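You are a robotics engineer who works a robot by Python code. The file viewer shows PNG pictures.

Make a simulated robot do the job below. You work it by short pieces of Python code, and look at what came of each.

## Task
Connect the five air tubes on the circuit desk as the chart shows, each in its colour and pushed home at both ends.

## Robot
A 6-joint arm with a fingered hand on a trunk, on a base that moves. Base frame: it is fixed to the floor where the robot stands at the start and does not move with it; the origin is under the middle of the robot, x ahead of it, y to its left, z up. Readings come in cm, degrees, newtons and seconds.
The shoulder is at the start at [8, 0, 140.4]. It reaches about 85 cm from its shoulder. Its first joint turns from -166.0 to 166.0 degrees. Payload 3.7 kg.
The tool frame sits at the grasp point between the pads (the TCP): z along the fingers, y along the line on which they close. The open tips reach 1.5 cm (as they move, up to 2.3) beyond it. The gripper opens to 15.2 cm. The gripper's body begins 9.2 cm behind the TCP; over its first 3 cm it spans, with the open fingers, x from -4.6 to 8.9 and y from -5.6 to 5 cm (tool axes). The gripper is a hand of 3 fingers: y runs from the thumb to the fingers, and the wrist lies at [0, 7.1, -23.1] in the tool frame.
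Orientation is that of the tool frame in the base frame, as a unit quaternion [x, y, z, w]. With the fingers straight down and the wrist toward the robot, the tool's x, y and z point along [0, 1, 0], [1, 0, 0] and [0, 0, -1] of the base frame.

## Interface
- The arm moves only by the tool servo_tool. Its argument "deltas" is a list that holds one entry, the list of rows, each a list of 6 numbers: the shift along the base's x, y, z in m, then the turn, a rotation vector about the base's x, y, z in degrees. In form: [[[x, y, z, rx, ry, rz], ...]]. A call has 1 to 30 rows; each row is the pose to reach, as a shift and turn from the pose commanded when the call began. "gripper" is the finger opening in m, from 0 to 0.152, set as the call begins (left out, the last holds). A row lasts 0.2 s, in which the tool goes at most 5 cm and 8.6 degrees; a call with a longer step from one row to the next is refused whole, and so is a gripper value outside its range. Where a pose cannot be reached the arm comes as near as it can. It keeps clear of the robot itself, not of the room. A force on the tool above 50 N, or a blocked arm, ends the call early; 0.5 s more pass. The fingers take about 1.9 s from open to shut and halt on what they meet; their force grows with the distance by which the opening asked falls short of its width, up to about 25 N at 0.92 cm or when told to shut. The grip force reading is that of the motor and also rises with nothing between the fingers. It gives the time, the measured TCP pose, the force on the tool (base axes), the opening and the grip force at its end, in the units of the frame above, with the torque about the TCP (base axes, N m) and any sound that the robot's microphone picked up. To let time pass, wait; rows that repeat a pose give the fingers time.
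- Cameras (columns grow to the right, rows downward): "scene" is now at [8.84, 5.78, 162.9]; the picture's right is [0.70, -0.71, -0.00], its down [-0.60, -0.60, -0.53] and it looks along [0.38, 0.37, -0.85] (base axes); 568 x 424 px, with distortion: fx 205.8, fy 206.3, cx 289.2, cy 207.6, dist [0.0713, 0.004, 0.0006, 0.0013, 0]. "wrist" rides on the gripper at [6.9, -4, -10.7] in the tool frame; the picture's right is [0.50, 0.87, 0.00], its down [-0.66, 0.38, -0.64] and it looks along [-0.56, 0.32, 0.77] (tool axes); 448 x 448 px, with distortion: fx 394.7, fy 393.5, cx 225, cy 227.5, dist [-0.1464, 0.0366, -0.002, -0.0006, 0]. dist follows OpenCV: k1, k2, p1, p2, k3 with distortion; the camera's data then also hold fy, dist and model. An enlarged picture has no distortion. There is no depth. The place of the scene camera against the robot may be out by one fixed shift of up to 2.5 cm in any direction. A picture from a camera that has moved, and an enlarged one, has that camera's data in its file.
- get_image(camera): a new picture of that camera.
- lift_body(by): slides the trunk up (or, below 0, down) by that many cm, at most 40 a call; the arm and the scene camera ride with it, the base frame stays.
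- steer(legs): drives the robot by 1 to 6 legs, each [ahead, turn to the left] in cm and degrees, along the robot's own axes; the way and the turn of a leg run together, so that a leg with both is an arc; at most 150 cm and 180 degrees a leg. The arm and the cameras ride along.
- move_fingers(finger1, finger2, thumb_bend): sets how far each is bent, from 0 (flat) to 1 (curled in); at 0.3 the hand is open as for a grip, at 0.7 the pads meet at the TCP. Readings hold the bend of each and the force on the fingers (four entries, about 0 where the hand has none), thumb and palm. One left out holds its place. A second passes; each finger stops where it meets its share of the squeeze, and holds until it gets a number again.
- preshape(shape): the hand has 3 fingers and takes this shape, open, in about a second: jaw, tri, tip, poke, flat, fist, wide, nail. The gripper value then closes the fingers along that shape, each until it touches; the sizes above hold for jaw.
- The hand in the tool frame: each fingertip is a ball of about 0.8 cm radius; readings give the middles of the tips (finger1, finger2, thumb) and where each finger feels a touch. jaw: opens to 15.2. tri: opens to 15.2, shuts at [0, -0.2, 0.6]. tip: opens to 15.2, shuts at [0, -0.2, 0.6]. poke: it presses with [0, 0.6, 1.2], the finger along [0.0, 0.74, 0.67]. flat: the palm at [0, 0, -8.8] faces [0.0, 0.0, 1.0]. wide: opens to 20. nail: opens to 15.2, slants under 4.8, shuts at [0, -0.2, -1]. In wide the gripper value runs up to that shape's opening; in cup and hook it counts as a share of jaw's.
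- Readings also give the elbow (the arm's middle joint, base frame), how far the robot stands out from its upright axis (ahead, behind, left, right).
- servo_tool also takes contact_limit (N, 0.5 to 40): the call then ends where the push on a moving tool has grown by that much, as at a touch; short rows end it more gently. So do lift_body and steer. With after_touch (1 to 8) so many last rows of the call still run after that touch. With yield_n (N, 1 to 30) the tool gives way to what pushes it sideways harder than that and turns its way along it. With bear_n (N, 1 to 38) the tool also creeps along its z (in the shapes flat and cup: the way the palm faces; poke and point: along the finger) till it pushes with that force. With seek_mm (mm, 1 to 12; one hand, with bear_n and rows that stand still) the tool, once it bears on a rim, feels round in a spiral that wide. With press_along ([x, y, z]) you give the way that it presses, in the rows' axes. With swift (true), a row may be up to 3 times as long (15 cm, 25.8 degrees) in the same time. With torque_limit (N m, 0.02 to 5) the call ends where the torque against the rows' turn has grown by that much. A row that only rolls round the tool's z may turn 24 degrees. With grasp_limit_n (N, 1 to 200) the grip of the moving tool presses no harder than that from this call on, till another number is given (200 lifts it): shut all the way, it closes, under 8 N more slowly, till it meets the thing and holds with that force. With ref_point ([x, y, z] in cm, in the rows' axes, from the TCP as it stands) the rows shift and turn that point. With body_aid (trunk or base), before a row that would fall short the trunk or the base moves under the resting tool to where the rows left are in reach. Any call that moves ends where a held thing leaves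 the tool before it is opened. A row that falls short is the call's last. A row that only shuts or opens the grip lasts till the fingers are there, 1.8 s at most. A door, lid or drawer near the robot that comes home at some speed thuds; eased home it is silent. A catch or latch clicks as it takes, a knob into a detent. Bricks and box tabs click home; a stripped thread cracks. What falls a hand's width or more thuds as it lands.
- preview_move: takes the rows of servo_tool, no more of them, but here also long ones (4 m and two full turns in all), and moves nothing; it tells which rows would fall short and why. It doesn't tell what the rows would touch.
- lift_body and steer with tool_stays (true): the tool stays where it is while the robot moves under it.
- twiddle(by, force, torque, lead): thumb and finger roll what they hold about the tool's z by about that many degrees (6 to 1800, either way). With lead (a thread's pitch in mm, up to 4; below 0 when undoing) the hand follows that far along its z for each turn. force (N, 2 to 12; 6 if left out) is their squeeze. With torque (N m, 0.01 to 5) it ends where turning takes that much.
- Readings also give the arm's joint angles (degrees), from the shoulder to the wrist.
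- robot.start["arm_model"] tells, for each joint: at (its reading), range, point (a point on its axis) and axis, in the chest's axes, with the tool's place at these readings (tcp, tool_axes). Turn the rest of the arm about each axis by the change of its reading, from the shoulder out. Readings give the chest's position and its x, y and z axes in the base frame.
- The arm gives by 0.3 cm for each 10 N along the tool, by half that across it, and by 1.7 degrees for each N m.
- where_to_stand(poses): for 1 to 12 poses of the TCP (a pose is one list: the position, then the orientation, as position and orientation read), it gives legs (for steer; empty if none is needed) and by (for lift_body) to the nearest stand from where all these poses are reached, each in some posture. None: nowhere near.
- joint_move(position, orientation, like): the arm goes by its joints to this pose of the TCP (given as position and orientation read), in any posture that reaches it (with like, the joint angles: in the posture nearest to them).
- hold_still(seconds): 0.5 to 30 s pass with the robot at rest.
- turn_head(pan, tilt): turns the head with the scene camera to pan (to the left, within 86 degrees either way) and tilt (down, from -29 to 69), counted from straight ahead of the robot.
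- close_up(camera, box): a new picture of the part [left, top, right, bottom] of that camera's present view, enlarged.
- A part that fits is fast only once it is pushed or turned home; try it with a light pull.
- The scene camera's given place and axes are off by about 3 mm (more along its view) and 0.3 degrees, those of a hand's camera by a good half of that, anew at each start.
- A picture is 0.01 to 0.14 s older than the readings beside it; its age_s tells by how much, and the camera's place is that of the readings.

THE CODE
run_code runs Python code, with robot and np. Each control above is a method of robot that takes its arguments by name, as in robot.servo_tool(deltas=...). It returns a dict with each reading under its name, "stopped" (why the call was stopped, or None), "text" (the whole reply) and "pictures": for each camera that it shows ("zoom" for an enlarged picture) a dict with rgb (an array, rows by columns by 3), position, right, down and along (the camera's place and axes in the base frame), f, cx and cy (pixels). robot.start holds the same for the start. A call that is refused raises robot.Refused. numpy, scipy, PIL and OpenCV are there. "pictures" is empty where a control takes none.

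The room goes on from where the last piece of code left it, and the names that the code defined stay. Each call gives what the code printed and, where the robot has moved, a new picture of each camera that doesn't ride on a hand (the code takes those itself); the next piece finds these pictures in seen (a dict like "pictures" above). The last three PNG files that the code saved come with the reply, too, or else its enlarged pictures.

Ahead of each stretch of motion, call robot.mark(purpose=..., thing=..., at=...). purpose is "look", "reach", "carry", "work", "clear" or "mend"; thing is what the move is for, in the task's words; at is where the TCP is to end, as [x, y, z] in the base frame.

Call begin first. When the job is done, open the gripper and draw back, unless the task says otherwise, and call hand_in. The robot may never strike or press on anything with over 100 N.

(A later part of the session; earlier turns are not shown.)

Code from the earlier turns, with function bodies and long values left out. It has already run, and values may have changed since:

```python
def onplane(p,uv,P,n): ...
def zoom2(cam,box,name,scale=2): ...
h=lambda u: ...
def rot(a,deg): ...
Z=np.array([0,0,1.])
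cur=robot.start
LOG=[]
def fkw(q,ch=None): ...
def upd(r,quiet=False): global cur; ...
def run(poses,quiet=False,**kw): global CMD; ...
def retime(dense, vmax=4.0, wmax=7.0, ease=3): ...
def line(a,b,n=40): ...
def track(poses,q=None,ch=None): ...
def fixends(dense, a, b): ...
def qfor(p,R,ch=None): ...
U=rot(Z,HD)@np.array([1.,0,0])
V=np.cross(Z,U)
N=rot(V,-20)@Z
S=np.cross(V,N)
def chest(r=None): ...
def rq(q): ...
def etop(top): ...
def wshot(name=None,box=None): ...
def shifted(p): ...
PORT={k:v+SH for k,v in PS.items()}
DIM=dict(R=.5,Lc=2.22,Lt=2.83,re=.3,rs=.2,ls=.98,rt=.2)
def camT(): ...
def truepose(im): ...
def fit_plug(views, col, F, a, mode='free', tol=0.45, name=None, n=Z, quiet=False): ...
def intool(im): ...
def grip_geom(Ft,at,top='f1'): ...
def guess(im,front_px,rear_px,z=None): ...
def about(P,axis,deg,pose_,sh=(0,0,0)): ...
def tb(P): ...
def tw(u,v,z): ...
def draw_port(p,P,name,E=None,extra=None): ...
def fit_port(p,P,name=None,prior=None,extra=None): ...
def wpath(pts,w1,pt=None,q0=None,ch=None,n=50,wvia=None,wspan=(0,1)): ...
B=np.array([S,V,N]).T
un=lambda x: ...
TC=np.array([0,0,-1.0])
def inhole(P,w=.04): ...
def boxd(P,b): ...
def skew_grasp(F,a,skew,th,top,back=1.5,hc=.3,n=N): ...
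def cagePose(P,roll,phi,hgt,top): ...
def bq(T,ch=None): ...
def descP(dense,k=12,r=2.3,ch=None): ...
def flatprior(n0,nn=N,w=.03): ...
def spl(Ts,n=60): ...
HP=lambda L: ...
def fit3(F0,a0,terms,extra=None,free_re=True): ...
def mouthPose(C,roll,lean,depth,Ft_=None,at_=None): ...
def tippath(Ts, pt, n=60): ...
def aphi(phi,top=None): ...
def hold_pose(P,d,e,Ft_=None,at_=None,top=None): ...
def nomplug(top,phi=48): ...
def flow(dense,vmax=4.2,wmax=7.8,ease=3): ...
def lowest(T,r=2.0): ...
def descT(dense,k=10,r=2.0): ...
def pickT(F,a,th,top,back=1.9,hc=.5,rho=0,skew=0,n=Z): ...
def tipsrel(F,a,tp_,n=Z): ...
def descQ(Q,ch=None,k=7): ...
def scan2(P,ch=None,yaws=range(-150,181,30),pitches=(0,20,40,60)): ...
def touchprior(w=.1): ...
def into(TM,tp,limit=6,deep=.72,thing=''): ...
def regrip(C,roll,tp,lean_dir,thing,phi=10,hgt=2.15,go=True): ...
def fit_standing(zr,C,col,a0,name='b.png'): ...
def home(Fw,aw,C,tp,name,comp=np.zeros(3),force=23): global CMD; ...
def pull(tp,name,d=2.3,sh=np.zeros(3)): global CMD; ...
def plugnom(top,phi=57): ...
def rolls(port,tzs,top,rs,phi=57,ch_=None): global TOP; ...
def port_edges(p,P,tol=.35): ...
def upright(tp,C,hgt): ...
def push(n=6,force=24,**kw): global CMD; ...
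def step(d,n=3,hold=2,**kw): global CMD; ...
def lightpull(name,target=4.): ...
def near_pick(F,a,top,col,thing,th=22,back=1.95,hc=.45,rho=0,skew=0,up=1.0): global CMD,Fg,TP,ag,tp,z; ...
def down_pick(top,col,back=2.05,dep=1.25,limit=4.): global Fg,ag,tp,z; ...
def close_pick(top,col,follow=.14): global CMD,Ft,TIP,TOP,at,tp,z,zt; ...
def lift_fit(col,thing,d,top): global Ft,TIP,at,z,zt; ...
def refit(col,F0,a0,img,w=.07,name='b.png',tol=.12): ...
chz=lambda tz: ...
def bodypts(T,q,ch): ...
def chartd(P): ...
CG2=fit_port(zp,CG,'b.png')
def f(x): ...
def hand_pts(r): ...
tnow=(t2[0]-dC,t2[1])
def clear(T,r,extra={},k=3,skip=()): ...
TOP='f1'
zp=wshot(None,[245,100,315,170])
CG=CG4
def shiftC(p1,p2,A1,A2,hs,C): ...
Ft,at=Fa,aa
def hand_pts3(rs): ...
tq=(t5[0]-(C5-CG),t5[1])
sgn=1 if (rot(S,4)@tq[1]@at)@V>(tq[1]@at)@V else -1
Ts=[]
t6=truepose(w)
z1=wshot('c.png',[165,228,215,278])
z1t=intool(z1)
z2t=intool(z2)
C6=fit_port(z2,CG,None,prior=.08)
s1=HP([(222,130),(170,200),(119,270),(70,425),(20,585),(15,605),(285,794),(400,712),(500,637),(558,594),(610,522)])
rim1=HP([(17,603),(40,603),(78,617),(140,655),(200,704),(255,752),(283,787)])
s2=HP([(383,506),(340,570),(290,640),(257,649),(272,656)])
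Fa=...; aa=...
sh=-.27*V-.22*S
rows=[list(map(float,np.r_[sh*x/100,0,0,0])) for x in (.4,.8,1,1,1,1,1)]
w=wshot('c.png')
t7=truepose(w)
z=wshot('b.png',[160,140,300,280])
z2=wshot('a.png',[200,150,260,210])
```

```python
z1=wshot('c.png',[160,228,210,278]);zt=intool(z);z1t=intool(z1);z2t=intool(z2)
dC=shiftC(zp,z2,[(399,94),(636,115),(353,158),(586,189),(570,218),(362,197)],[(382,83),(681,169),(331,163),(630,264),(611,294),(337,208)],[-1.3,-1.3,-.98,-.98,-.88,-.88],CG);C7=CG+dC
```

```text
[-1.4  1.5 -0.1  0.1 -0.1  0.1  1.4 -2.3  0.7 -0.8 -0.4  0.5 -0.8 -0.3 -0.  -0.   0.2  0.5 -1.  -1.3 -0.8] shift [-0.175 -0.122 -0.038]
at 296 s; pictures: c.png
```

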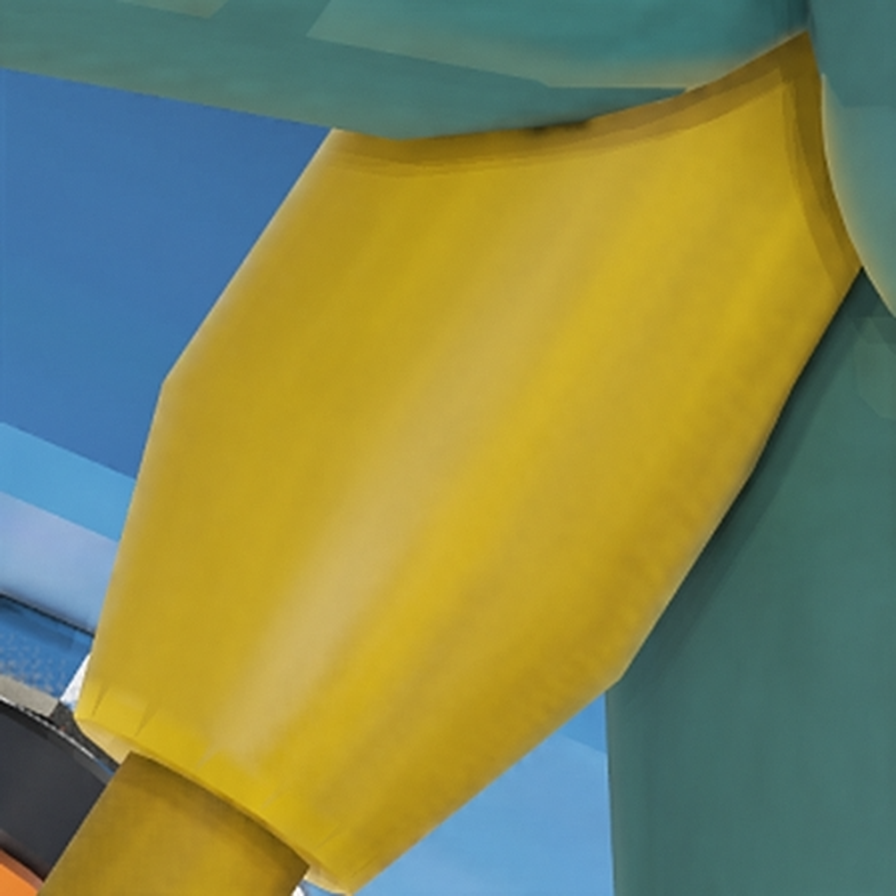

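```python
s1=HP([(332,130),(250,250),(163,382),(125,525),(85,682),(76,716),(352,890),(450,812),(550,735),(622,681),(690,572)])
rim1=HP([(77,718),(100,722),(135,738),(200,775),(260,818),(318,862),(348,888)])
s2=HP([(285,602),(268,626),(254,648)])
Fa,aa=fit3(Fa,aa,[(z1t,s1,1.5,'s'),(z2t,s2,1.5,'s'),(z1t,rim1,2.5,'c')],lambda F_,a_:inhole(C7,.04)(t7[0]+t7[1]@F_,t7[1]@a_));grip_geom(Fa,aa,'f1')
print('tip',(t7[0]+t7[1]@(Fa+DIM['ls']*aa)-C7)@B,'axis',t7[1]@aa@B);draw_port(z,C7,'a.png',None,(t7[0]+t7[1]@Fa,t7[1]@aa))
print(clear((t7[0]-dC,t7[1]),.35,k=4))
```

```text
[-0.5 -0.   0.3  0.3 -0.2 -0.2 -0.7 -0.6  0.2  1.2  0.2  0.   0.3  0.2 -0.1  0.3  0.3  0.2 -0.4 -0.5  0.1 -0.9  0.9  0.5  1.4] sd [0.016 0.044 0.022 0.019 0.01 ]
plug in tool [-0.089 -0.293 -0.037] [0.633 0.226 0.741] phi 42.2 lat -0.21 yaw -6.9
   f1 (fwd,lat,up) [-0.743  0.017  1.404]
   f2 (fwd,lat,up) [-1.072  1.192  0.462]
   th (fwd,lat,up) [-0.799 -0.979  0.236]
   touch f1 [-0.699  0.053  0.482]
   touch f2 [-0.772  0.541  0.074]
   touch th [-0.66  -0.298 -0.051]
tip [ 0.059  0.022 -0.58 ] axis [ 0.102 -0.086 -0.991]
[(0.18, 'f1t', 'gOUT'), (0.89, 'f1k', 'grn'), (1.63, 'thk', 'gIN'), (1.95, 'f1m', 'cIN')]
at 296 s; pictures: a.png
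```

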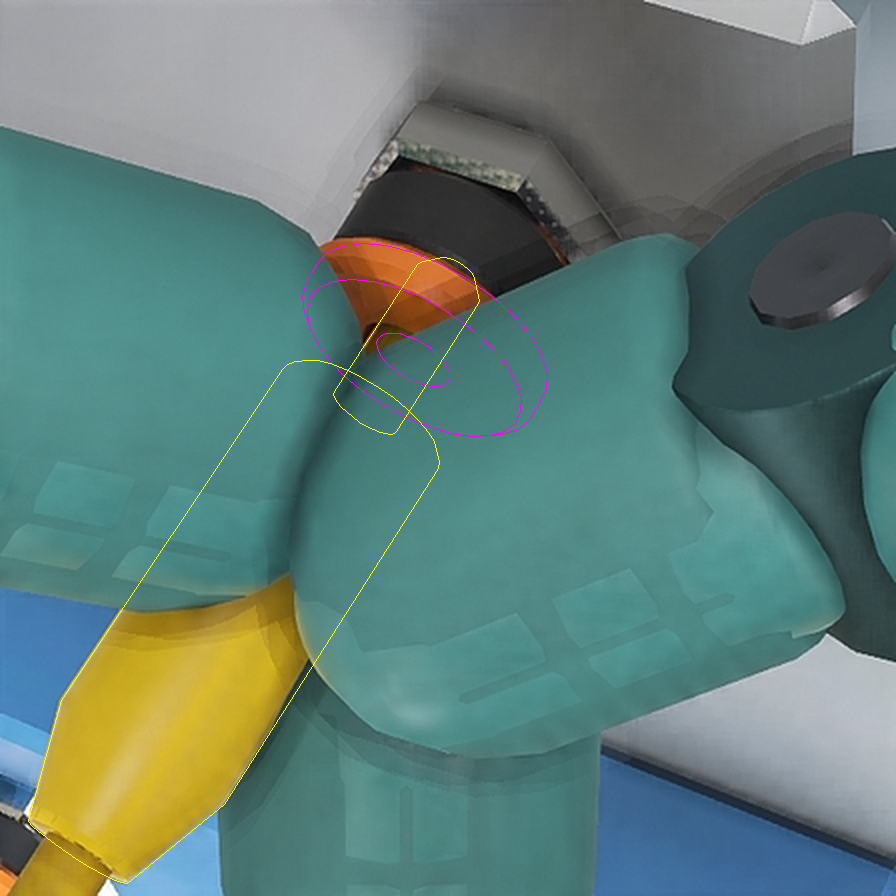

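```python
F=step(1.25*N+.42*V+.1*S,3,1)
w=wshot();t8=truepose(w);print((t8[0]-t7[0])@B)
```

```text
F [-0.7 -2.1 -2. ] now [-0.7 -2.1 -2. ] stop None heard snap
[ 0.219 -0.156 -0.09 ]
at 297 s; pictures: scene
```

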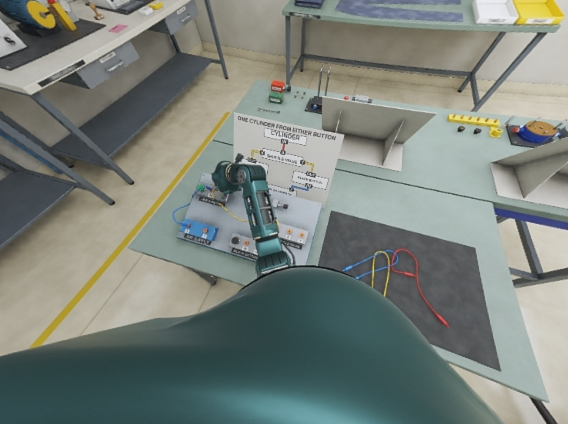

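```python
w=wshot('c.png');z=wshot('b.png',[160,140,300,280]);print(LOG[-1]['text'])
zs=zoom2('scene',[195,165,245,205],'a.png')
```

```text
time: 296.9
position: [44.48, 92.74, 92.05]
orientation: [0.963, -0.14, -0.091, -0.213]
wrist_force: [0.4, -2.1, -2.1]
moment: [-0.02, -0.01, 0.02]
finger_gap: 0.19
grasp_force: 22.4
shape: nail
bend: [0.78, 0.73, 0.61]
finger forces: [0.0, 19.5, 0.0, 0.0, 22.5, 0.1]
fingertips: [[0.32, 0.14, -1.43], [-1.06, 0.58, -0.79], [0.01, -1.19, -0.74]]
touch: [-, [-0.85, -0.02, -0.59], [-0.36, -0.6, -0.46]]
joint angles: [-31.1, 24.4, 0.0, 91.6, 38.1, -63.5, 157.1]
elbow: [27.06, 58.91, 101.71]
joints allow a turn about the tool's z of: [10.0, -100.0]
trunk travel left (down, up): [-67.3, 16.7]
robot x, y, heading: [7.29, 44.43, 13.9]
stands out: [58.9, 26.8, 41.8, 30.4]
chest position: [7.34, 44.59, 131.23]
chest axes: [[0.97, 0.2433, -0.0004], [-0.2433, 0.97, 0.0003], [0.0004, -0.0002, 1.0]]
head pan, tilt: [15.1, 58.0]
heard: snap
at 297 s; pictures: c.png, b.png, a.png
```

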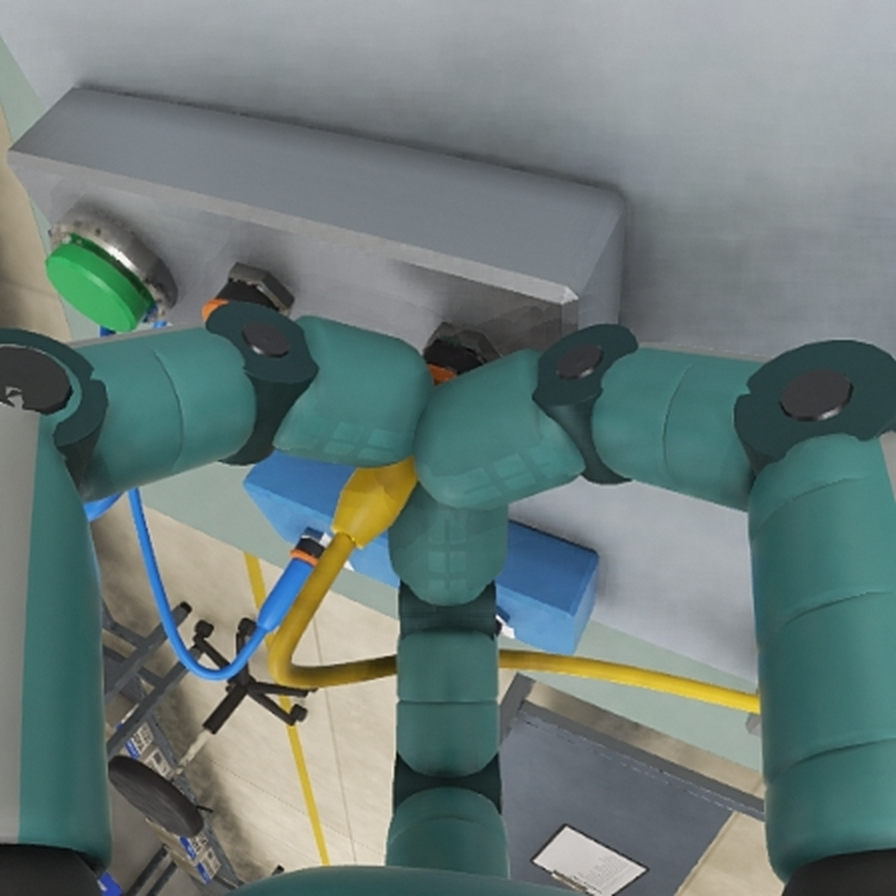

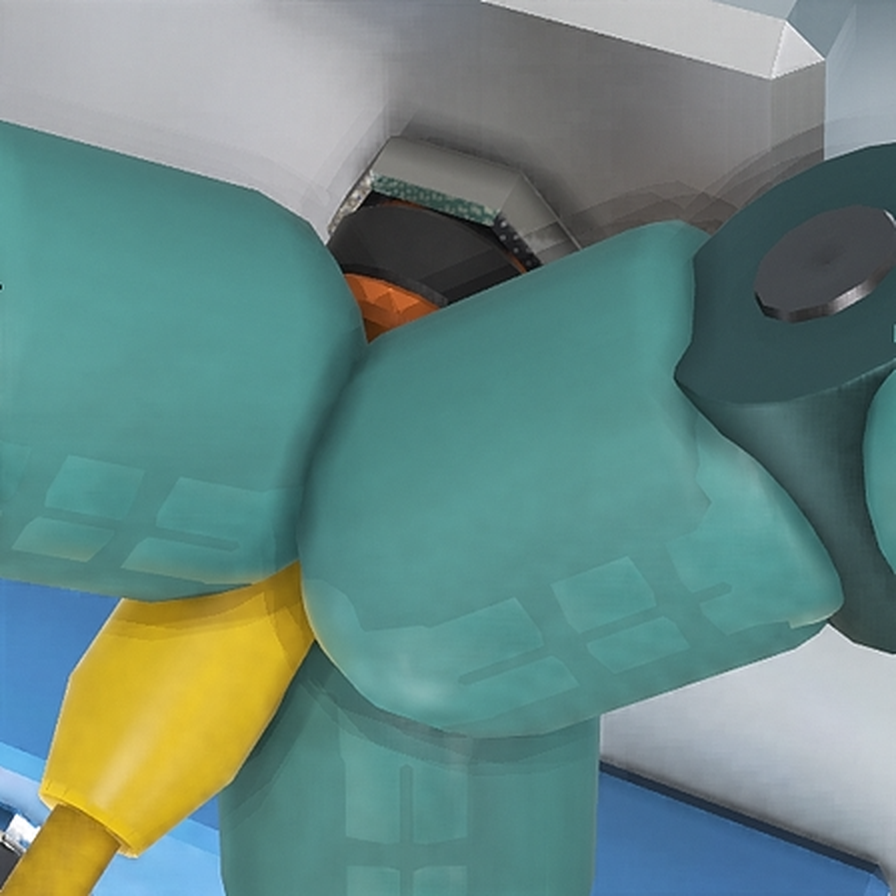

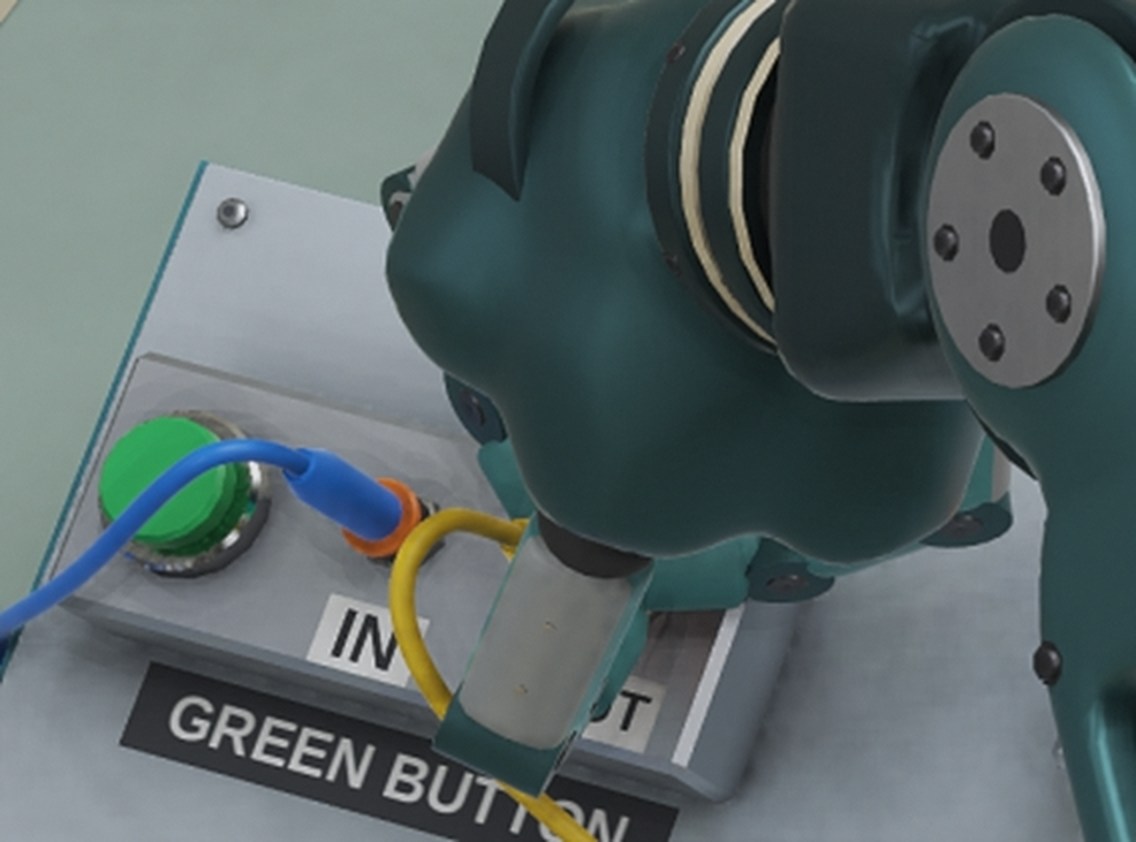

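```python
robot.mark(purpose='work',thing='light pull on yellow tube at green button OUT',at=[float(x) for x in cur['position']])
F=step(.2*N-.1*V,2,2)
w=wshot();t9=truepose(w);z=wshot('b.png',[160,140,300,280]);print((t9[0]-t8[0])@B,cur['finger forces'],cur['touch'])
zs=zoom2('scene',[330,230,470,345],'a.png')
```

```text
F [ 0.1 -1.  -6.1] now [-1.  -1.6 -6.1] stop None heard None
[0.007 0.011 0.018] [0.1, 25.7, 0.1, 0.0, 29.2, 0.0] [None, [-0.84, -0.01, -0.45], [-0.31, -0.71, -0.39]]
at 298 s; pictures: scene, b.png, a.png
```

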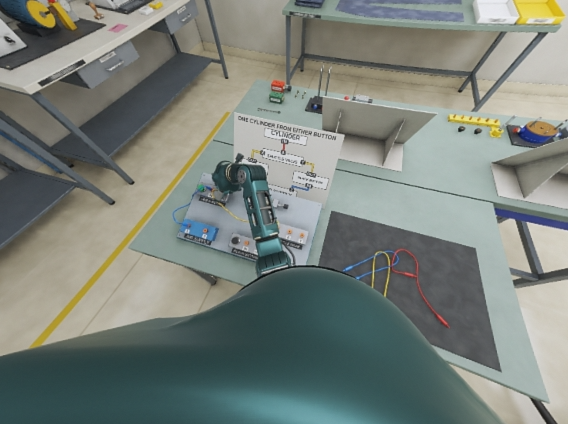

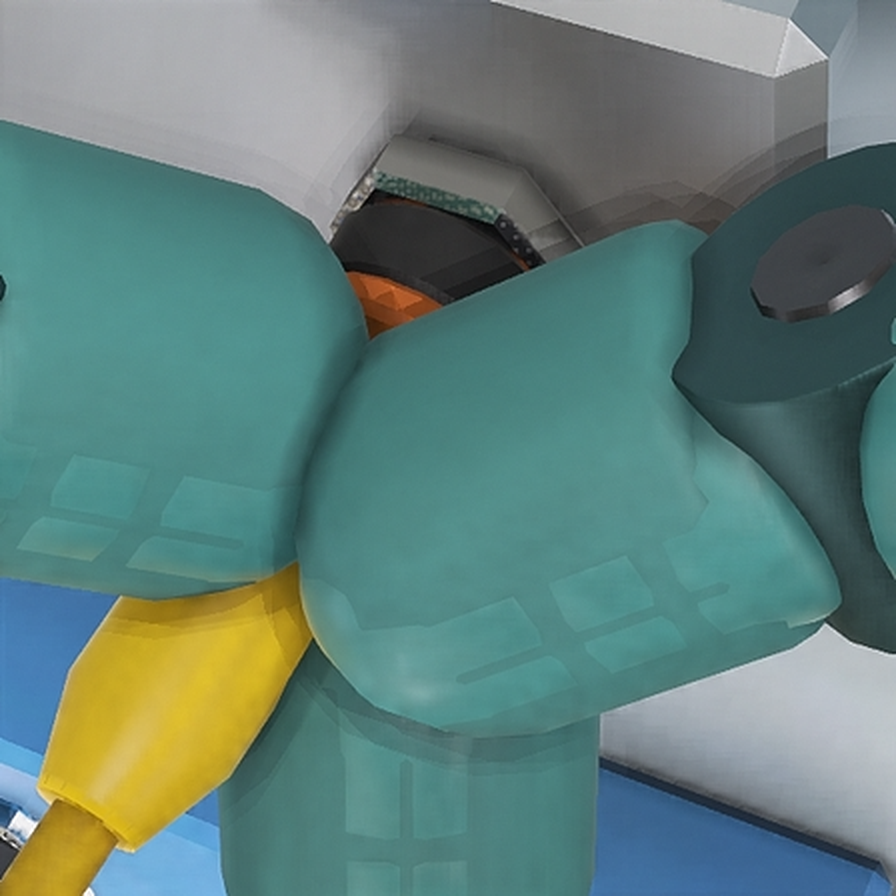

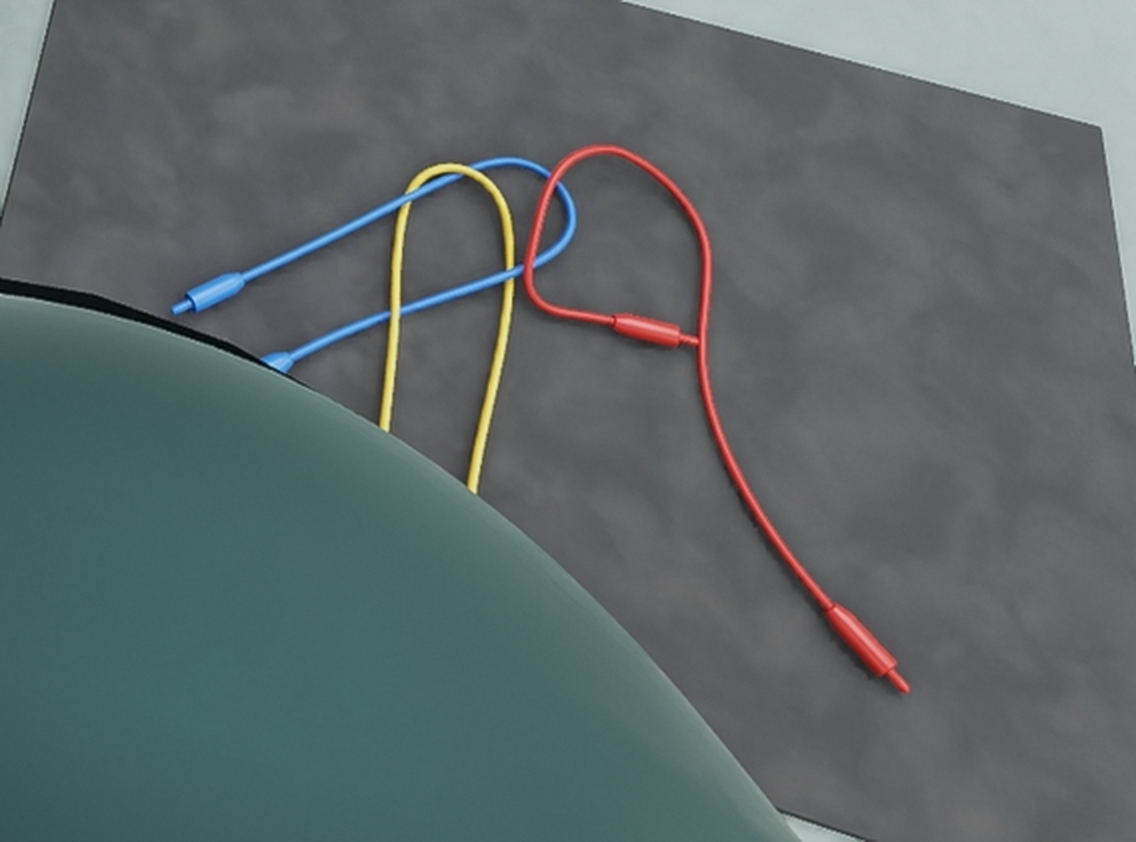

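```python
DONE=['gIN','s1','X','gOUT']
im=shifted(zs)
Fr,ar=guess(im,(889,668),(832,605),80.67);Fr,ar=fit_plug([im],'r',Fr,ar,'flat',.45,'a.png');print(tb(Fr),np.degrees(np.arctan2(ar@V,ar@U)))
def slant(C,roll,top,phi,lean,depth,fw=0.):
    global TOP
    old=TOP;TOP=top;Fm,am=plugnom(top,phi)
    if phi<45: Fm=np.array([0,0,0.05])-.1*etop(top)
    T=mouthPose(C,roll,lean,depth,Fm+fw*am,am);TOP=old;return T
def options(port,tops=('f1','th'),rs=range(-180,180,15),tzs=(124,131,138,145)):
    C=PORT[port]+.18*N
    for top in tops:
        for ro in rs:
            T1=slant(C,ro,top,62,20,.25,.1);T2=slant(C,ro,top,32,0,.45);T3=slant(C,ro,top,34,0,.96)
            c=sorted(clear(T1,1.2,k=1,skip=(port,))+clear(T3,.9,k=1,skip=(port,)));o=[]
            if c[0][0]<.45: continue
            for tz in tzs:
                ch=chz(tz);b=bq(T1,ch);b2=bq((T1[0]+3*N,T1[1]),ch);c2=bq(T2,ch)
                if b and b2 and c2 and min(b[0],b2[0],c2[0])>4 and abs(b[1][5]-c2[1][5])<100: o.append(f'{tz}:{b[1]}>{c2[1][3:]}')
            if o: print(port,top,ro,c,*o)
ch0=chest()
for top in ('f1','th'):
    T=pickT(Fr,ar,22,top,2.15,.45);print(top,[(tz,bq(T,chz(tz)),bq((T[0]+5*Z,T[1]),chz(tz))) for tz in (124,131,138)])
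options('A')
```

```text
fit flat [44.085 10.351 80.67 ] [-0.476 -0.879  0.   ] n 79 med 0.53
[  0.356 -43.352  80.67 ] -130.0383948144626
f1 [(124, (26, (60, 18, 103, 10, -89, 129)), (17, (60, 22, 109, 10, -98, 130))), (131, (40, (60, 15, 92, 11, -75, 126)), (30, (60, 17, 100, 10, -85, 128))), (138, (49, (60, 14, 77, 12, -60, 123)), (44, (60, 14, 88, 11, -71, 125)))]
th [(124, (18, (45, 23, 86, -63, -97, -108)), (14, (45, 26, 93, -64, -101, -116))), (131, (25, (45, 22, 72, -62, -90, -95)), (20, (45, 23, 82, -62, -95, -104))), (138, (22, (45, 26, 50, -63, -82, -79)), (27, (45, 23, 67, -62, -88, -91)))]
at 298 s; pictures: a.png
```

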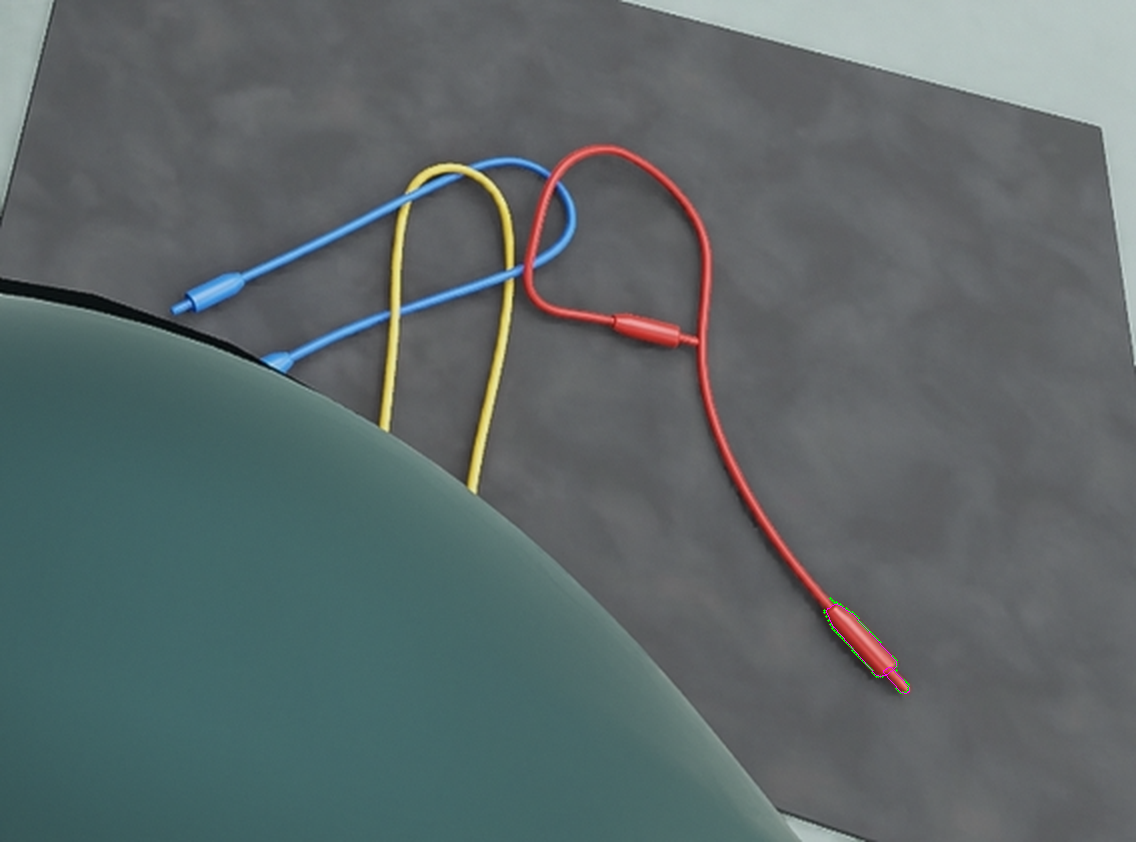

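```python
def options(port,tops=('f1','th'),rs=range(-180,180,15),tzs=(124,131,138,145),lo=-1,lean=20):
    C=PORT[port]+.18*N
    for top in tops:
        for ro in rs:
            T1=slant(C,ro,top,62,lean,.25,.1);T2=slant(C,ro,top,32,0,.45);T3=slant(C,ro,top,34,0,.96)
            c=clear(T1,1.2,k=2,skip=(port,))+clear(T3,.9,k=2,skip=(port,));o=[]
            if min(c)[0]<lo: continue
            for tz in tzs:
                ch=chz(tz);b=bq(T1,ch);b2=bq((T1[0]+3*N,T1[1]),ch);c2=bq(T2,ch)
                if b and b2 and c2 and min(b[0],b2[0],c2[0])>4 and abs(b[1][5]-c2[1][5])<100: o.append(f'{tz}:{b[1]}>{c2[1][3:]}')
            if o: print(port,top,ro,' '.join(f'{a}{b}-{c_}' for a,b,c_ in c),'|',*o)
options('A')
```

```text
A f1 -180 -0.1f2k-X 0.53f1k-shu -0.35f2l-X 0.39f1d-shu | 124:(-58, -14, 130, -88, -96, -66)>(-81, -99, -78) 131:(-58, -17, 117, -86, -95, -50)>(-79, -96, -62) 138:(-58, -16, 101, -85, -94, -35)>(-77, -93, -47) 145:(-58, -11, 81, -84, -93, -19)>(-77, -90, -32)
A f1 -165 -0.1f2k-X 0.47f1k-shu -0.18f2l-X 0.35f1k-shu | 124:(-52, -23, 136, -82, -77, -68)>(-73, -82, -84) 131:(-52, -24, 121, -86, -75, -52)>(-76, -78, -67) 138:(-52, -23, 105, -90, -75, -37)>(-80, -75, -52) 145:(-52, -18, 85, -94, -75, -21)>(-84, -73, -37)
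A f1 -150 0.3f2k-X 0.46f1k-shu 0.18f1k-shu 0.5f2k-X | 131:(-38, -30, 125, -85, -47, -56)>(-70, -54, -77) 138:(-38, -28, 108, -98, -47, -36)>(-81, -50, -58) 145:(-38, -23, 89, -110, -51, -18)>(-93, -49, -40)
A f1 -135 0.46f1k-shu 0.71f2k-X 0.18f1k-shu 0.8f2k-X | 145:(-15, -25, 91, -157, -25, 14)>(-115, -20, -32)
A f1 -120 0.09f1k-Y 0.46f1k-shu 0.08f1k-Y 0.18f1k-shu | 138:(6, -27, 111, 99, -25, 110)>(57, -16, 146)
A f1 -105 -0.52f1l-Y 0.46f1k-shu -0.47f1l-Y 0.18f1k-shu | 131:(16, -22, 125, 73, -52, 137)>(54, -49, 148) 138:(16, -21, 110, 85, -49, 118)>(68, -41, 129) 145:(16, -18, 92, 98, -49, 99)>(85, -38, 107)
A f1 -90 -0.69f1l-Y 0.46f1k-shu -0.85f1l-Y 0.18f1k-shu | 124:(19, -9, 135, 69, -76, 153)>(56, -77, 156) 131:(19, -13, 123, 74, -70, 136)>(60, -67, 140) 138:(19, -14, 108, 79, -67, 120)>(67, -60, 124) 145:(19, -12, 91, 86, -65, 103)>(76, -56, 108)
A f1 -75 -0.49f1l-Y 0.46f1k-shu -0.44f1l-Y 0.18f1k-shu | 124:(18, 0, 130, 73, -90, 150)>(63, -90, 151) 131:(18, -5, 119, 74, -85, 135)>(64, -82, 136) 138:(18, -7, 105, 76, -81, 120)>(66, -76, 121) 145:(18, -5, 88, 79, -78, 104)>(71, -70, 106)
A f1 -60 0.12f1k-Y 0.46f1k-shu 0.11f1k-Y 0.18f1k-shu | 124:(16, 8, 124, 77, -101, 148)>(68, -102, 147) 131:(16, 3, 114, 74, -97, 133)>(65, -95, 132) 138:(16, 1, 101, 73, -93, 118)>(65, -89, 118) 145:(16, 1, 84, 73, -88, 103)>(66, -82, 104)
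A f1 -45 0.46f1k-shu 0.71thk-X 0.18f1k-shu 0.8thk-X | 131:(11, 10, 108, 74, -108, 130)>(66, -106, 128) 138:(11, 7, 96, 70, -104, 116)>(63, -100, 114) 145:(11, 8, 80, 67, -98, 101)>(61, -93, 100)
A f1 -30 0.3thk-X 0.51f1k-shu 0.41f1k-shu 0.5thl-X | 145:(7, 14, 75, 61, -106, 97)>(56, -102, 96)
A f1 165 0.47f1k-shu 0.6f2k-X -0.29f2l-X 0.35f1k-shu | 145:(-59, -4, 76, -76, -105, -15)>(-71, -102, -26)
A th -180 -0.1f1k-X 0.53thk-shu -0.35f1l-X 0.39thd-shu | 138:(-35, -19, 123, -13, -87, 36)>(-7, -100, 31) 145:(-35, -18, 108, -14, -72, 39)>(-6, -84, 33)
A th -165 -0.1f1k-X 0.47thk-shu -0.18f1l-X 0.35thk-shu | 138:(-28, -21, 125, -10, -85, 14)>(-8, -100, 12) 145:(-28, -20, 109, -11, -70, 17)>(-8, -85, 14)
A th -150 0.3f1k-X 0.46thk-shu 0.18thk-shu 0.5f1k-X | 138:(-20, -21, 126, -7, -84, -9)>(-9, -100, -8) 145:(-20, -21, 110, -8, -69, -7)>(-9, -85, -5)
A th -135 0.46thk-shu 0.71f1k-X 0.18thk-shu 0.8f1k-X | 138:(-12, -19, 126, -4, -85, -31)>(-10, -100, -27) 145:(-12, -20, 111, -4, -70, -30)>(-10, -84, -25)
A th -120 0.09thk-Y 0.46thk-shu 0.08thk-Y 0.18thk-shu | 138:(-7, -17, 125, -2, -88, -51)>(-11, -99, -46) 145:(-7, -17, 111, -2, -72, -51)>(-11, -84, -43)
A th -105 -0.52thl-Y 0.46thk-shu -0.47thl-Y 0.18thk-shu | 138:(-3, -13, 124, 0, -91, -70)>(-12, -98, -64) 145:(-3, -14, 110, 0, -75, -70)>(-12, -83, -61)
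A th -90 -0.69thl-Y 0.46thk-shu -0.85thl-Y 0.18thk-shu | 138:(-2, -8, 122, 1, -94, -86)>(-12, -98, -80) 145:(-2, -10, 108, 1, -78, -86)>(-12, -82, -77)
A th -75 -0.49thl-Y 0.46thk-shu -0.44thl-Y 0.18thk-shu | 138:(-2, -4, 120, 0, -96, -101)>(-12, -97, -96) 145:(-2, -6, 106, 0, -81, -101)>(-12, -81, -92)
A th -60 0.12thk-Y 0.46thk-shu 0.11thk-Y 0.18thk-shu | 138:(-4, 0, 117, 0, -98, -114)>(-12, -96, -110) 145:(-4, -2, 104, 0, -83, -114)>(-12, -81, -107)
A th -45 0.46thk-shu 0.71f2k-X 0.18thk-shu 0.8f2k-X | 138:(-6, 4, 114, -1, -99, -127)>(-12, -95, -124) 145:(-6, 1, 102, -1, -84, -127)>(-12, -80, -121)
A th -30 0.3f2k-X 0.51thk-shu 0.41thk-shu 0.5f2l-X | 138:(-9, 7, 112, -3, -100, -139)>(-11, -94, -137) 145:(-9, 4, 99, -3, -85, -139)>(-11, -79, -134)
A th -15 -0.1f2k-X 0.67thm-cyl -0.19f2l-X 0.48thd-shu | 138:(-13, 9, 109, -4, -101, -151)>(-10, -93, -149) 145:(-13, 6, 97, -4, -86, -150)>(-11, -78, -147)
A th 0 -0.1f2k-X 0.67thm-cyl -0.35f2l-X 0.51thd-shu | 138:(-17, 11, 107, -6, -101, -163)>(-10, -93, -162) 145:(-17, 8, 95, -6, -86, -161)>(-10, -78, -159)
A th 45 0.46thk-shu 0.93thm-cyl 0.18thk-shu 0.83f2k-X | 138:(-28, 11, 105, -11, -100, 163)>(-7, -92, 162) 145:(-28, 9, 92, -11, -86, 166)>(-8, -77, 164)
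A th 60 0.09thk-X 0.46thk-shu 0.09thk-X 0.18thk-shu | 138:(-32, 9, 105, -12, -100, 151)>(-7, -93, 149) 145:(-32, 8, 92, -12, -85, 154)>(-7, -78, 151)
A th 75 -0.65thl-X 0.46thk-shu -0.49thl-X 0.18thk-shu | 138:(-36, 7, 106, -14, -99, 140)>(-6, -93, 137) 145:(-36, 5, 93, -13, -85, 143)>(-6, -78, 139)
A th 105 -0.64thl-X 0.46thk-shu -0.49thl-X 0.18thk-shu | 138:(-41, 1, 111, -16, -97, 115)>(-5, -95, 111) 145:(-41, 0, 97, -16, -83, 119)>(-5, -80, 112)
A th 120 0.1thk-X 0.46thk-shu 0.09thk-X 0.18thk-shu | 138:(-43, -3, 113, -16, -96, 102)>(-5, -96, 97) 145:(-43, -4, 99, -16, -81, 106)>(-5, -81, 98)
A th 135 0.46thk-shu 0.99thk-X 0.18thk-shu 0.82f1k-X | 138:(-43, -7, 116, -16, -94, 88)>(-5, -98, 82) 145:(-43, -8, 101, -16, -80, 92)>(-5, -82, 83)
A th 150 0.46thk-shu 0.85f1k-X 0.13f1k-X 0.18thk-shu | 138:(-42, -11, 119, -16, -92, 72)>(-5, -99, 66) 145:(-42, -12, 104, -16, -77, 77)>(-5, -83, 68)
A th 165 0.47thk-shu 0.6f1k-X -0.29f1l-X 0.35thk-shu | 138:(-40, -15, 121, -15, -90, 55)>(-6, -99, 49) 145:(-40, -15, 106, -15, -75, 59)>(-6, -84, 51)
at 298 s; pictures: none, as the robot has not moved
```

```python
wt=intool(w);e1_=etop('f1');t1_=np.cross([0,0,1.],e1_);print('cam side',camT()[0]@t1_)
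for nm,px in (('b.73',(633,333)),('b.78',(581,362)),('b.70 open25',(692,311)),('b.71 open17',(668,322)),('k2 b.73',(866,384)),('k2 b.78',(815,393))):
    for off in (1.05,1.2):
        P=onplane(wt,h(px),-off*t1_,t1_);print(nm,off,'r %.2f z %.2f'%(P@e1_,P[2]),end=' | ')
    print()
CGo=CG2
for cor in ((2.06,-2.03,-1.3),(2.2,-2.1,-1.3)):
    P=tnow[1].T@(CGo+B@np.array(cor)-tnow[0]);print('corner in tool: r %.2f lat %.2f z %.2f'%(P@e1_,P@t1_,P[2]))
print('seated TCP',(t9[0]-CG)@B,'tilt',np.degrees(np.arccos(-t9[1][:,2]@N)))
```

```text
cam side -6.925398295605661
b.73 1.05 r 3.36 z -1.75 | b.73 1.2 r 3.37 z -1.98 | 
b.78 1.05 r 2.59 z -1.87 | b.78 1.2 r 2.62 z -2.09 | 
b.70 open25 1.05 r 4.16 z -1.86 | b.70 open25 1.2 r 4.16 z -2.08 | 
b.71 open17 1.05 r 3.83 z -1.86 | b.71 open17 1.2 r 3.83 z -2.08 | 
k2 b.73 1.05 r 5.42 z -4.38 | k2 b.73 1.2 r 5.38 z -4.54 | 
k2 b.78 1.05 r 4.94 z -4.20 | k2 b.78 1.2 r 4.92 z -4.37 | 
corner in tool: r 4.12 lat -0.06 z -0.87
corner in tool: r 4.21 lat -0.09 z -0.99
seated TCP [-0.104 -0.411  0.12 ] tilt 33.93826386426377
at 298 s; pictures: none, as the robot has not moved
```

```python
options('cIN',lo=.1,tzs=(124,131,138))
TOP='f1';TPr=pickT(Fr,ar,22,'f1',2.15,.45);Th=(TPr[0]+5*Z,TPr[1])
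c0=(t9[0]+.33*N,t9[1]);back=-t9[1][:,2]
Tu=(c0[0]+3.5*back+2.5*N,c0[1]);qU=track([c0,Tu])[-1];qH=qfor(*Th);print(rq(qU),rq(qH))
Q=wpath([tw(17,25,104),tw(15,5,104),tw(8,-22,98),Th[0]+Th[1]@TC+4*Z+1.5*V,Th[0]+Th[1]@TC],qH[3:],TC,qU,None,50)
dense=line(c0,Tu,8)[:-1]+fixends([fkw(q) for q in Q],Tu,Th);descT(dense,14,1.7)
print([bodypts(fkw(q_),q_,chest())['j3'] for q_ in Q[::5]])
```

```text
cIN f1 -180 0.51f1k-cyl 3.09f1k-panel 0.38f1d-cyl 2.81f1k-panel | 124:(-61, 21, 95, -89, -98, -65)>(-82, -102, -75) 131:(-61, 19, 83, -87, -98, -51)>(-80, -100, -61) 138:(-61, 19, 66, -85, -97, -35)>(-78, -97, -46)
cIN f1 -165 0.45f1k-cyl 3.09f1k-panel 0.32f1k-cyl 2.81f1k-panel | 124:(-58, 13, 106, -84, -83, -74)>(-77, -89, -85) 131:(-58, 11, 94, -86, -82, -59)>(-78, -86, -71) 138:(-58, 11, 78, -88, -81, -44)>(-79, -83, -57)
cIN f1 -150 0.44f1k-cyl 3.09f1k-panel 0.16f1k-cyl 2.81f1k-panel | 124:(-54, 7, 114, -74, -67, -84)>(-67, -76, -97) 131:(-54, 4, 103, -81, -64, -68)>(-71, -70, -83) 138:(-54, 4, 88, -88, -63, -51)>(-77, -66, -67)
cIN f1 -135 0.44f1k-cyl 3.09f1k-panel 0.16f1k-cyl 2.81f1k-panel | 124:(-47, 3, 121, -57, -52, -101)>(-51, -64, -113) 131:(-47, 0, 109, -69, -45, -82)>(-59, -55, -98) 138:(-47, -1, 94, -85, -41, -61)>(-70, -48, -81)
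cIN f1 -120 0.44f1k-cyl 3.09f1k-panel 0.16f1k-cyl 2.81f1k-panel | 124:(-37, 2, 124, -28, -42, -128)>(-29, -56, -134) 131:(-37, -2, 113, -40, -29, -113)>(-36, -43, -123) 138:(-37, -3, 98, -67, -20, -83)>(-50, -32, -106)
cIN f1 -105 0.44f1k-cyl 3.09f1k-panel 0.16f1k-cyl 2.81f1k-panel | 124:(-28, 5, 124, 7, -44, -160)>(-3, -56, -158) 131:(-28, 0, 113, 11, -28, -164)>(-4, -40, -156)
cIN f1 -90 0.44f1k-cyl 3.09f1k-panel 0.16f1k-cyl 2.81f1k-panel | 138:(-21, 3, 98, 55, -32, 148)>(30, -35, 166)
cIN f1 -75 0.44f1k-cyl 3.09f1k-panel 0.16f1k-cyl 2.81f1k-panel | 131:(-17, 12, 105, 53, -58, 153)>(38, -61, 158) 138:(-17, 9, 93, 62, -50, 137)>(45, -50, 147)
cIN f1 -60 0.44f1k-cyl 3.09f1k-panel 0.16f1k-cyl 2.81f1k-panel | 124:(-15, 25, 106, 57, -79, 156)>(45, -83, 157) 131:(-15, 20, 97, 59, -72, 144)>(47, -73, 147) 138:(-15, 17, 85, 64, -66, 130)>(52, -64, 135)
cIN f1 -45 0.44f1k-cyl 3.09f1k-panel 0.16f1k-cyl 2.81f1k-panel | 124:(-15, 33, 95, 62, -91, 147)>(52, -92, 147) 131:(-15, 28, 87, 63, -85, 136)>(52, -85, 137) 138:(-15, 26, 75, 64, -79, 124)>(54, -77, 126)
cIN f1 -30 0.49f1k-cyl 3.09f1k-panel 0.4f1d-cyl 2.81f1k-panel | 124:(-17, 40, 83, 65, -101, 139)>(56, -102, 138) 131:(-17, 36, 75, 63, -96, 128)>(55, -95, 128) 138:(-17, 35, 62, 62, -89, 116)>(54, -87, 117)
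cIN f1 -15 0.69f1k-cyl 3.09f1k-panel 0.47f1d-cyl 2.81f1k-panel | 131:(-19, 45, 60, 60, -105, 119)>(54, -104, 118) 138:(-19, 45, 45, 58, -97, 105)>(52, -96, 108)
cIN th -180 0.51thk-cyl 3.09thk-panel 0.38thd-cyl 2.81thk-panel | 138:(-50, 15, 94, -17, -94, 49)>(-9, -103, 46)
cIN th -165 0.45thk-cyl 3.09thk-panel 0.32thk-cyl 2.81thk-panel | 138:(-47, 12, 98, -16, -95, 31)>(-11, -105, 29)
cIN th -150 0.44thk-cyl 3.09thk-panel 0.16thk-cyl 2.81thk-panel | 138:(-43, 10, 101, -15, -95, 12)>(-13, -106, 11)
cIN th -135 0.44thk-cyl 3.09thk-panel 0.16thk-cyl 2.81thk-panel | 138:(-39, 10, 103, -13, -95, -7)>(-14, -107, -6)
cIN th -120 0.44thk-cyl 3.09thk-panel 0.16thk-cyl 2.81thk-panel | 138:(-36, 11, 103, -11, -96, -25)>(-16, -106, -24)
cIN th -105 0.44thk-cyl 3.09thk-panel 0.16thk-cyl 2.81thk-panel | 138:(-32, 13, 101, -10, -96, -43)>(-18, -105, -42)
cIN th -90 0.44thk-cyl 3.09thk-panel 0.16thk-cyl 2.81thk-panel | 138:(-30, 16, 99, -9, -97, -60)>(-19, -103, -58)
cIN th -75 0.44thk-cyl 3.09thk-panel 0.16thk-cyl 2.81thk-panel | 138:(-29, 20, 95, -8, -97, -77)>(-19, -101, -74)
cIN th -60 0.44thk-cyl 3.09thk-panel 0.16thk-cyl 2.81thk-panel | 138:(-28, 24, 89, -8, -96, -92)>(-20, -98, -89)
cIN th -45 0.44thk-cyl 3.09thk-panel 0.16thk-cyl 2.81thk-panel | 138:(-29, 29, 84, -8, -95, -106)>(-19, -95, -104)
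cIN th -30 0.49thk-cyl 3.09thk-panel 0.4thd-cyl 2.81thk-panel | 138:(-30, 33, 77, -9, -94, -120)>(-19, -92, -117)
cIN th -15 0.69thk-cyl 3.09thk-panel 0.47thd-cyl 2.81thk-panel | 131:(-31, 40, 79, -10, -104, -135)>(-18, -101, -135) 138:(-31, 37, 71, -10, -92, -133)>(-18, -89, -131)
cIN th 0 0.84thd-cyl 3.09thk-panel 0.51thd-cyl 2.81thk-panel | 131:(-34, 43, 74, -11, -102, -148)>(-17, -98, -148) 138:(-34, 40, 64, -10, -90, -145)>(-17, -86, -144)
cIN th 15 0.69thk-cyl 3.09thk-panel 0.47thd-cyl 2.81thk-panel | 131:(-36, 46, 69, -12, -100, -160)>(-16, -96, -160) 138:(-36, 43, 59, -12, -88, -157)>(-16, -84, -157)
cIN th 60 0.65thk-cyl 2.83thm-grn 0.48thd-cyl 2.81thk-panel | 131:(-44, 47, 63, -15, -98, 163)>(-12, -95, 161) 138:(-44, 45, 51, -15, -84, 166)>(-12, -82, 164)
cIN th 75 0.82thk-cyl 1.35thm-grn 0.6thd-cyl 1.29thm-grn | 131:(-46, 45, 66, -16, -98, 150)>(-11, -96, 148) 138:(-46, 43, 54, -16, -85, 154)>(-11, -83, 150)
cIN th 90 0.46thp-gOUT 0.86thd-cyl 0.43thp-gOUT 0.64thd-cyl | 131:(-48, 42, 70, -17, -100, 137)>(-9, -98, 134) 138:(-48, 40, 58, -17, -87, 140)>(-9, -85, 136)
cIN th 120 0.54thk-cyl 1.21thp-gOUT 0.48thd-cyl 1.18thp-gOUT | 131:(-51, 34, 81, -18, -103, 108)>(-8, -104, 107) 138:(-51, 32, 70, -18, -90, 112)>(-8, -91, 108)
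cIN th 135 0.47thk-cyl 2.03cam-gOUT 0.36thk-cyl 1.83thm-grn | 131:(-52, 30, 87, -19, -105, 93)>(-8, -107, 92) 138:(-52, 27, 76, -18, -92, 98)>(-7, -94, 94)
cIN th 150 0.44thk-cyl 2.51cam-gOUT 0.31thk-cyl 2.8cam-gOUT | 138:(-52, 23, 83, -18, -93, 82)>(-8, -97, 79)
cIN th 165 0.47thk-cyl 3.09thk-panel 0.36thk-cyl 2.81thk-panel | 138:(-51, 18, 89, -18, -94, 66)>(-8, -100, 63)
(-30, 26, 103, 36, -74, 165) (60, 17, 100, 10, -84, 128)
(-31, 25, 93, 38, -64, 158) tab [17.3 36.7 93.4] tilt 27 low z 91.6 (-0.26, 'tht', 'gOUT')
(-30, 25, 99, 37, -70, 162) tab [16.8 35.8 96.5] tilt 27 low z 94.7 (1.46, 'tht', 'gOUT')
(-29, 24, 107, 36, -75, 164) tab [16.6 33.9 99.8] tilt 28 low z 98.0 (5.04, 'tht', 'gOUT')
(-24, 18, 123, 34, -75, 162) tab [ 17.   28.5 103.2] tilt 33 low z 101.5 (9.03, 'f1k', 'cIN')
(-17, 10, 136, 32, -76, 159) tab [ 16.8  20.8 104. ] tilt 35 low z 102.1 (10.98, 'f1k', 'cyl')
(-9, 4, 144, 30, -77, 156) tab [ 16.3  13.7 104. ] tilt 36 low z 101.9 (9.46, 'f2k', 'X')
(0, -1, 151, 27, -78, 152) tab [ 15.3   6.4 104. ] tilt 37 low z 101.6 (10.61, 'f2k', 'X')
(12, -7, 156, 24, -79, 148) tab [ 13.2  -2.7 103.2] tilt 36 low z 100.8 (12.04, 'f2k', 'Y')
(22, -9, 155, 22, -80, 144) tab [ 11.3 -10.2 101.5] tilt 34 low z 99.1 (13.6, 'f2t', 'panel')
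(33, -8, 151, 19, -81, 140) tab [  9.3 -17.5  99.4] tilt 32 low z 97.1 (12.13, 'f2k', 'panel')
(44, -3, 142, 16, -82, 136) tab [  6.6 -26.4  96.7] tilt 30 low z 94.7 (10.39, 'f2k', 'panel')
(53, 3, 132, 14, -83, 133) tab [  3.8 -33.8  94.4] tilt 28 low z 92.4 (9.1, 'f2k', 'panel')
(59, 10, 119, 12, -84, 130) tab [  1.7 -39.5  91.6] tilt 25 low z 89.8 (6.96, 'thk', 'panel')
(60, 17, 100, 10, -84, 128) tab [  1.4 -42.2  86.4] tilt 22 low z 85.2 (1.63, 'thk', 'panel')
[[2.0, 12.2, 104.6], [-0.9, 7.6, 104.2], [-4.5, 3.4, 103.2], [-8.4, -0.2, 102.5], [-12.1, -2.5, 102.3], [-14.7, -3.8, 102.1], [-15.1, -5.2, 101.6], [-13.8, -7.9, 101.0], [-12.1, -12.8, 100.6], [-10.4, -18.0, 100.5]]
at 298 s; pictures: none, as the robot has not moved
```

```python
CMD=c0
Tu=(c0[0]+2.2*back+1.6*N,c0[1])
robot.mark(purpose='clear',thing='yellow tube at green button OUT',at=[float(x) for x in Tu[0]+8*Z])
r=run([(c0[0]-.25*N,c0[1])]*2+retime(line(c0,Tu,10),1.6,7,2),gripper=.019)
z=wshot('a.png',[150,90,310,250])
```

```text
t 300.1 stop None p [44.06, 91.47, 95.68] F [0.0, 0.6, 0.5] M [-0.02, -0.04, -0.02] gap 1.91 grip 0.1 q [-30.1, 25.0, 0.0, 99.0, 36.9, -70.2, 161.6]
   tips [[1.51, 0.91, -1.09], [-1.52, 0.83, -0.88], [-0.06, -1.82, -1.04]] ff [0.0, 0.0, 0.1, 0.0, 0.0, 0.0] bend [0.71, 0.71, 0.57] chest [7.31, 44.46, 131.13]
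   >> joints allow a turn about the tool's z of: [0.0, -90.0]
at 300 s; pictures: scene, a.png
```

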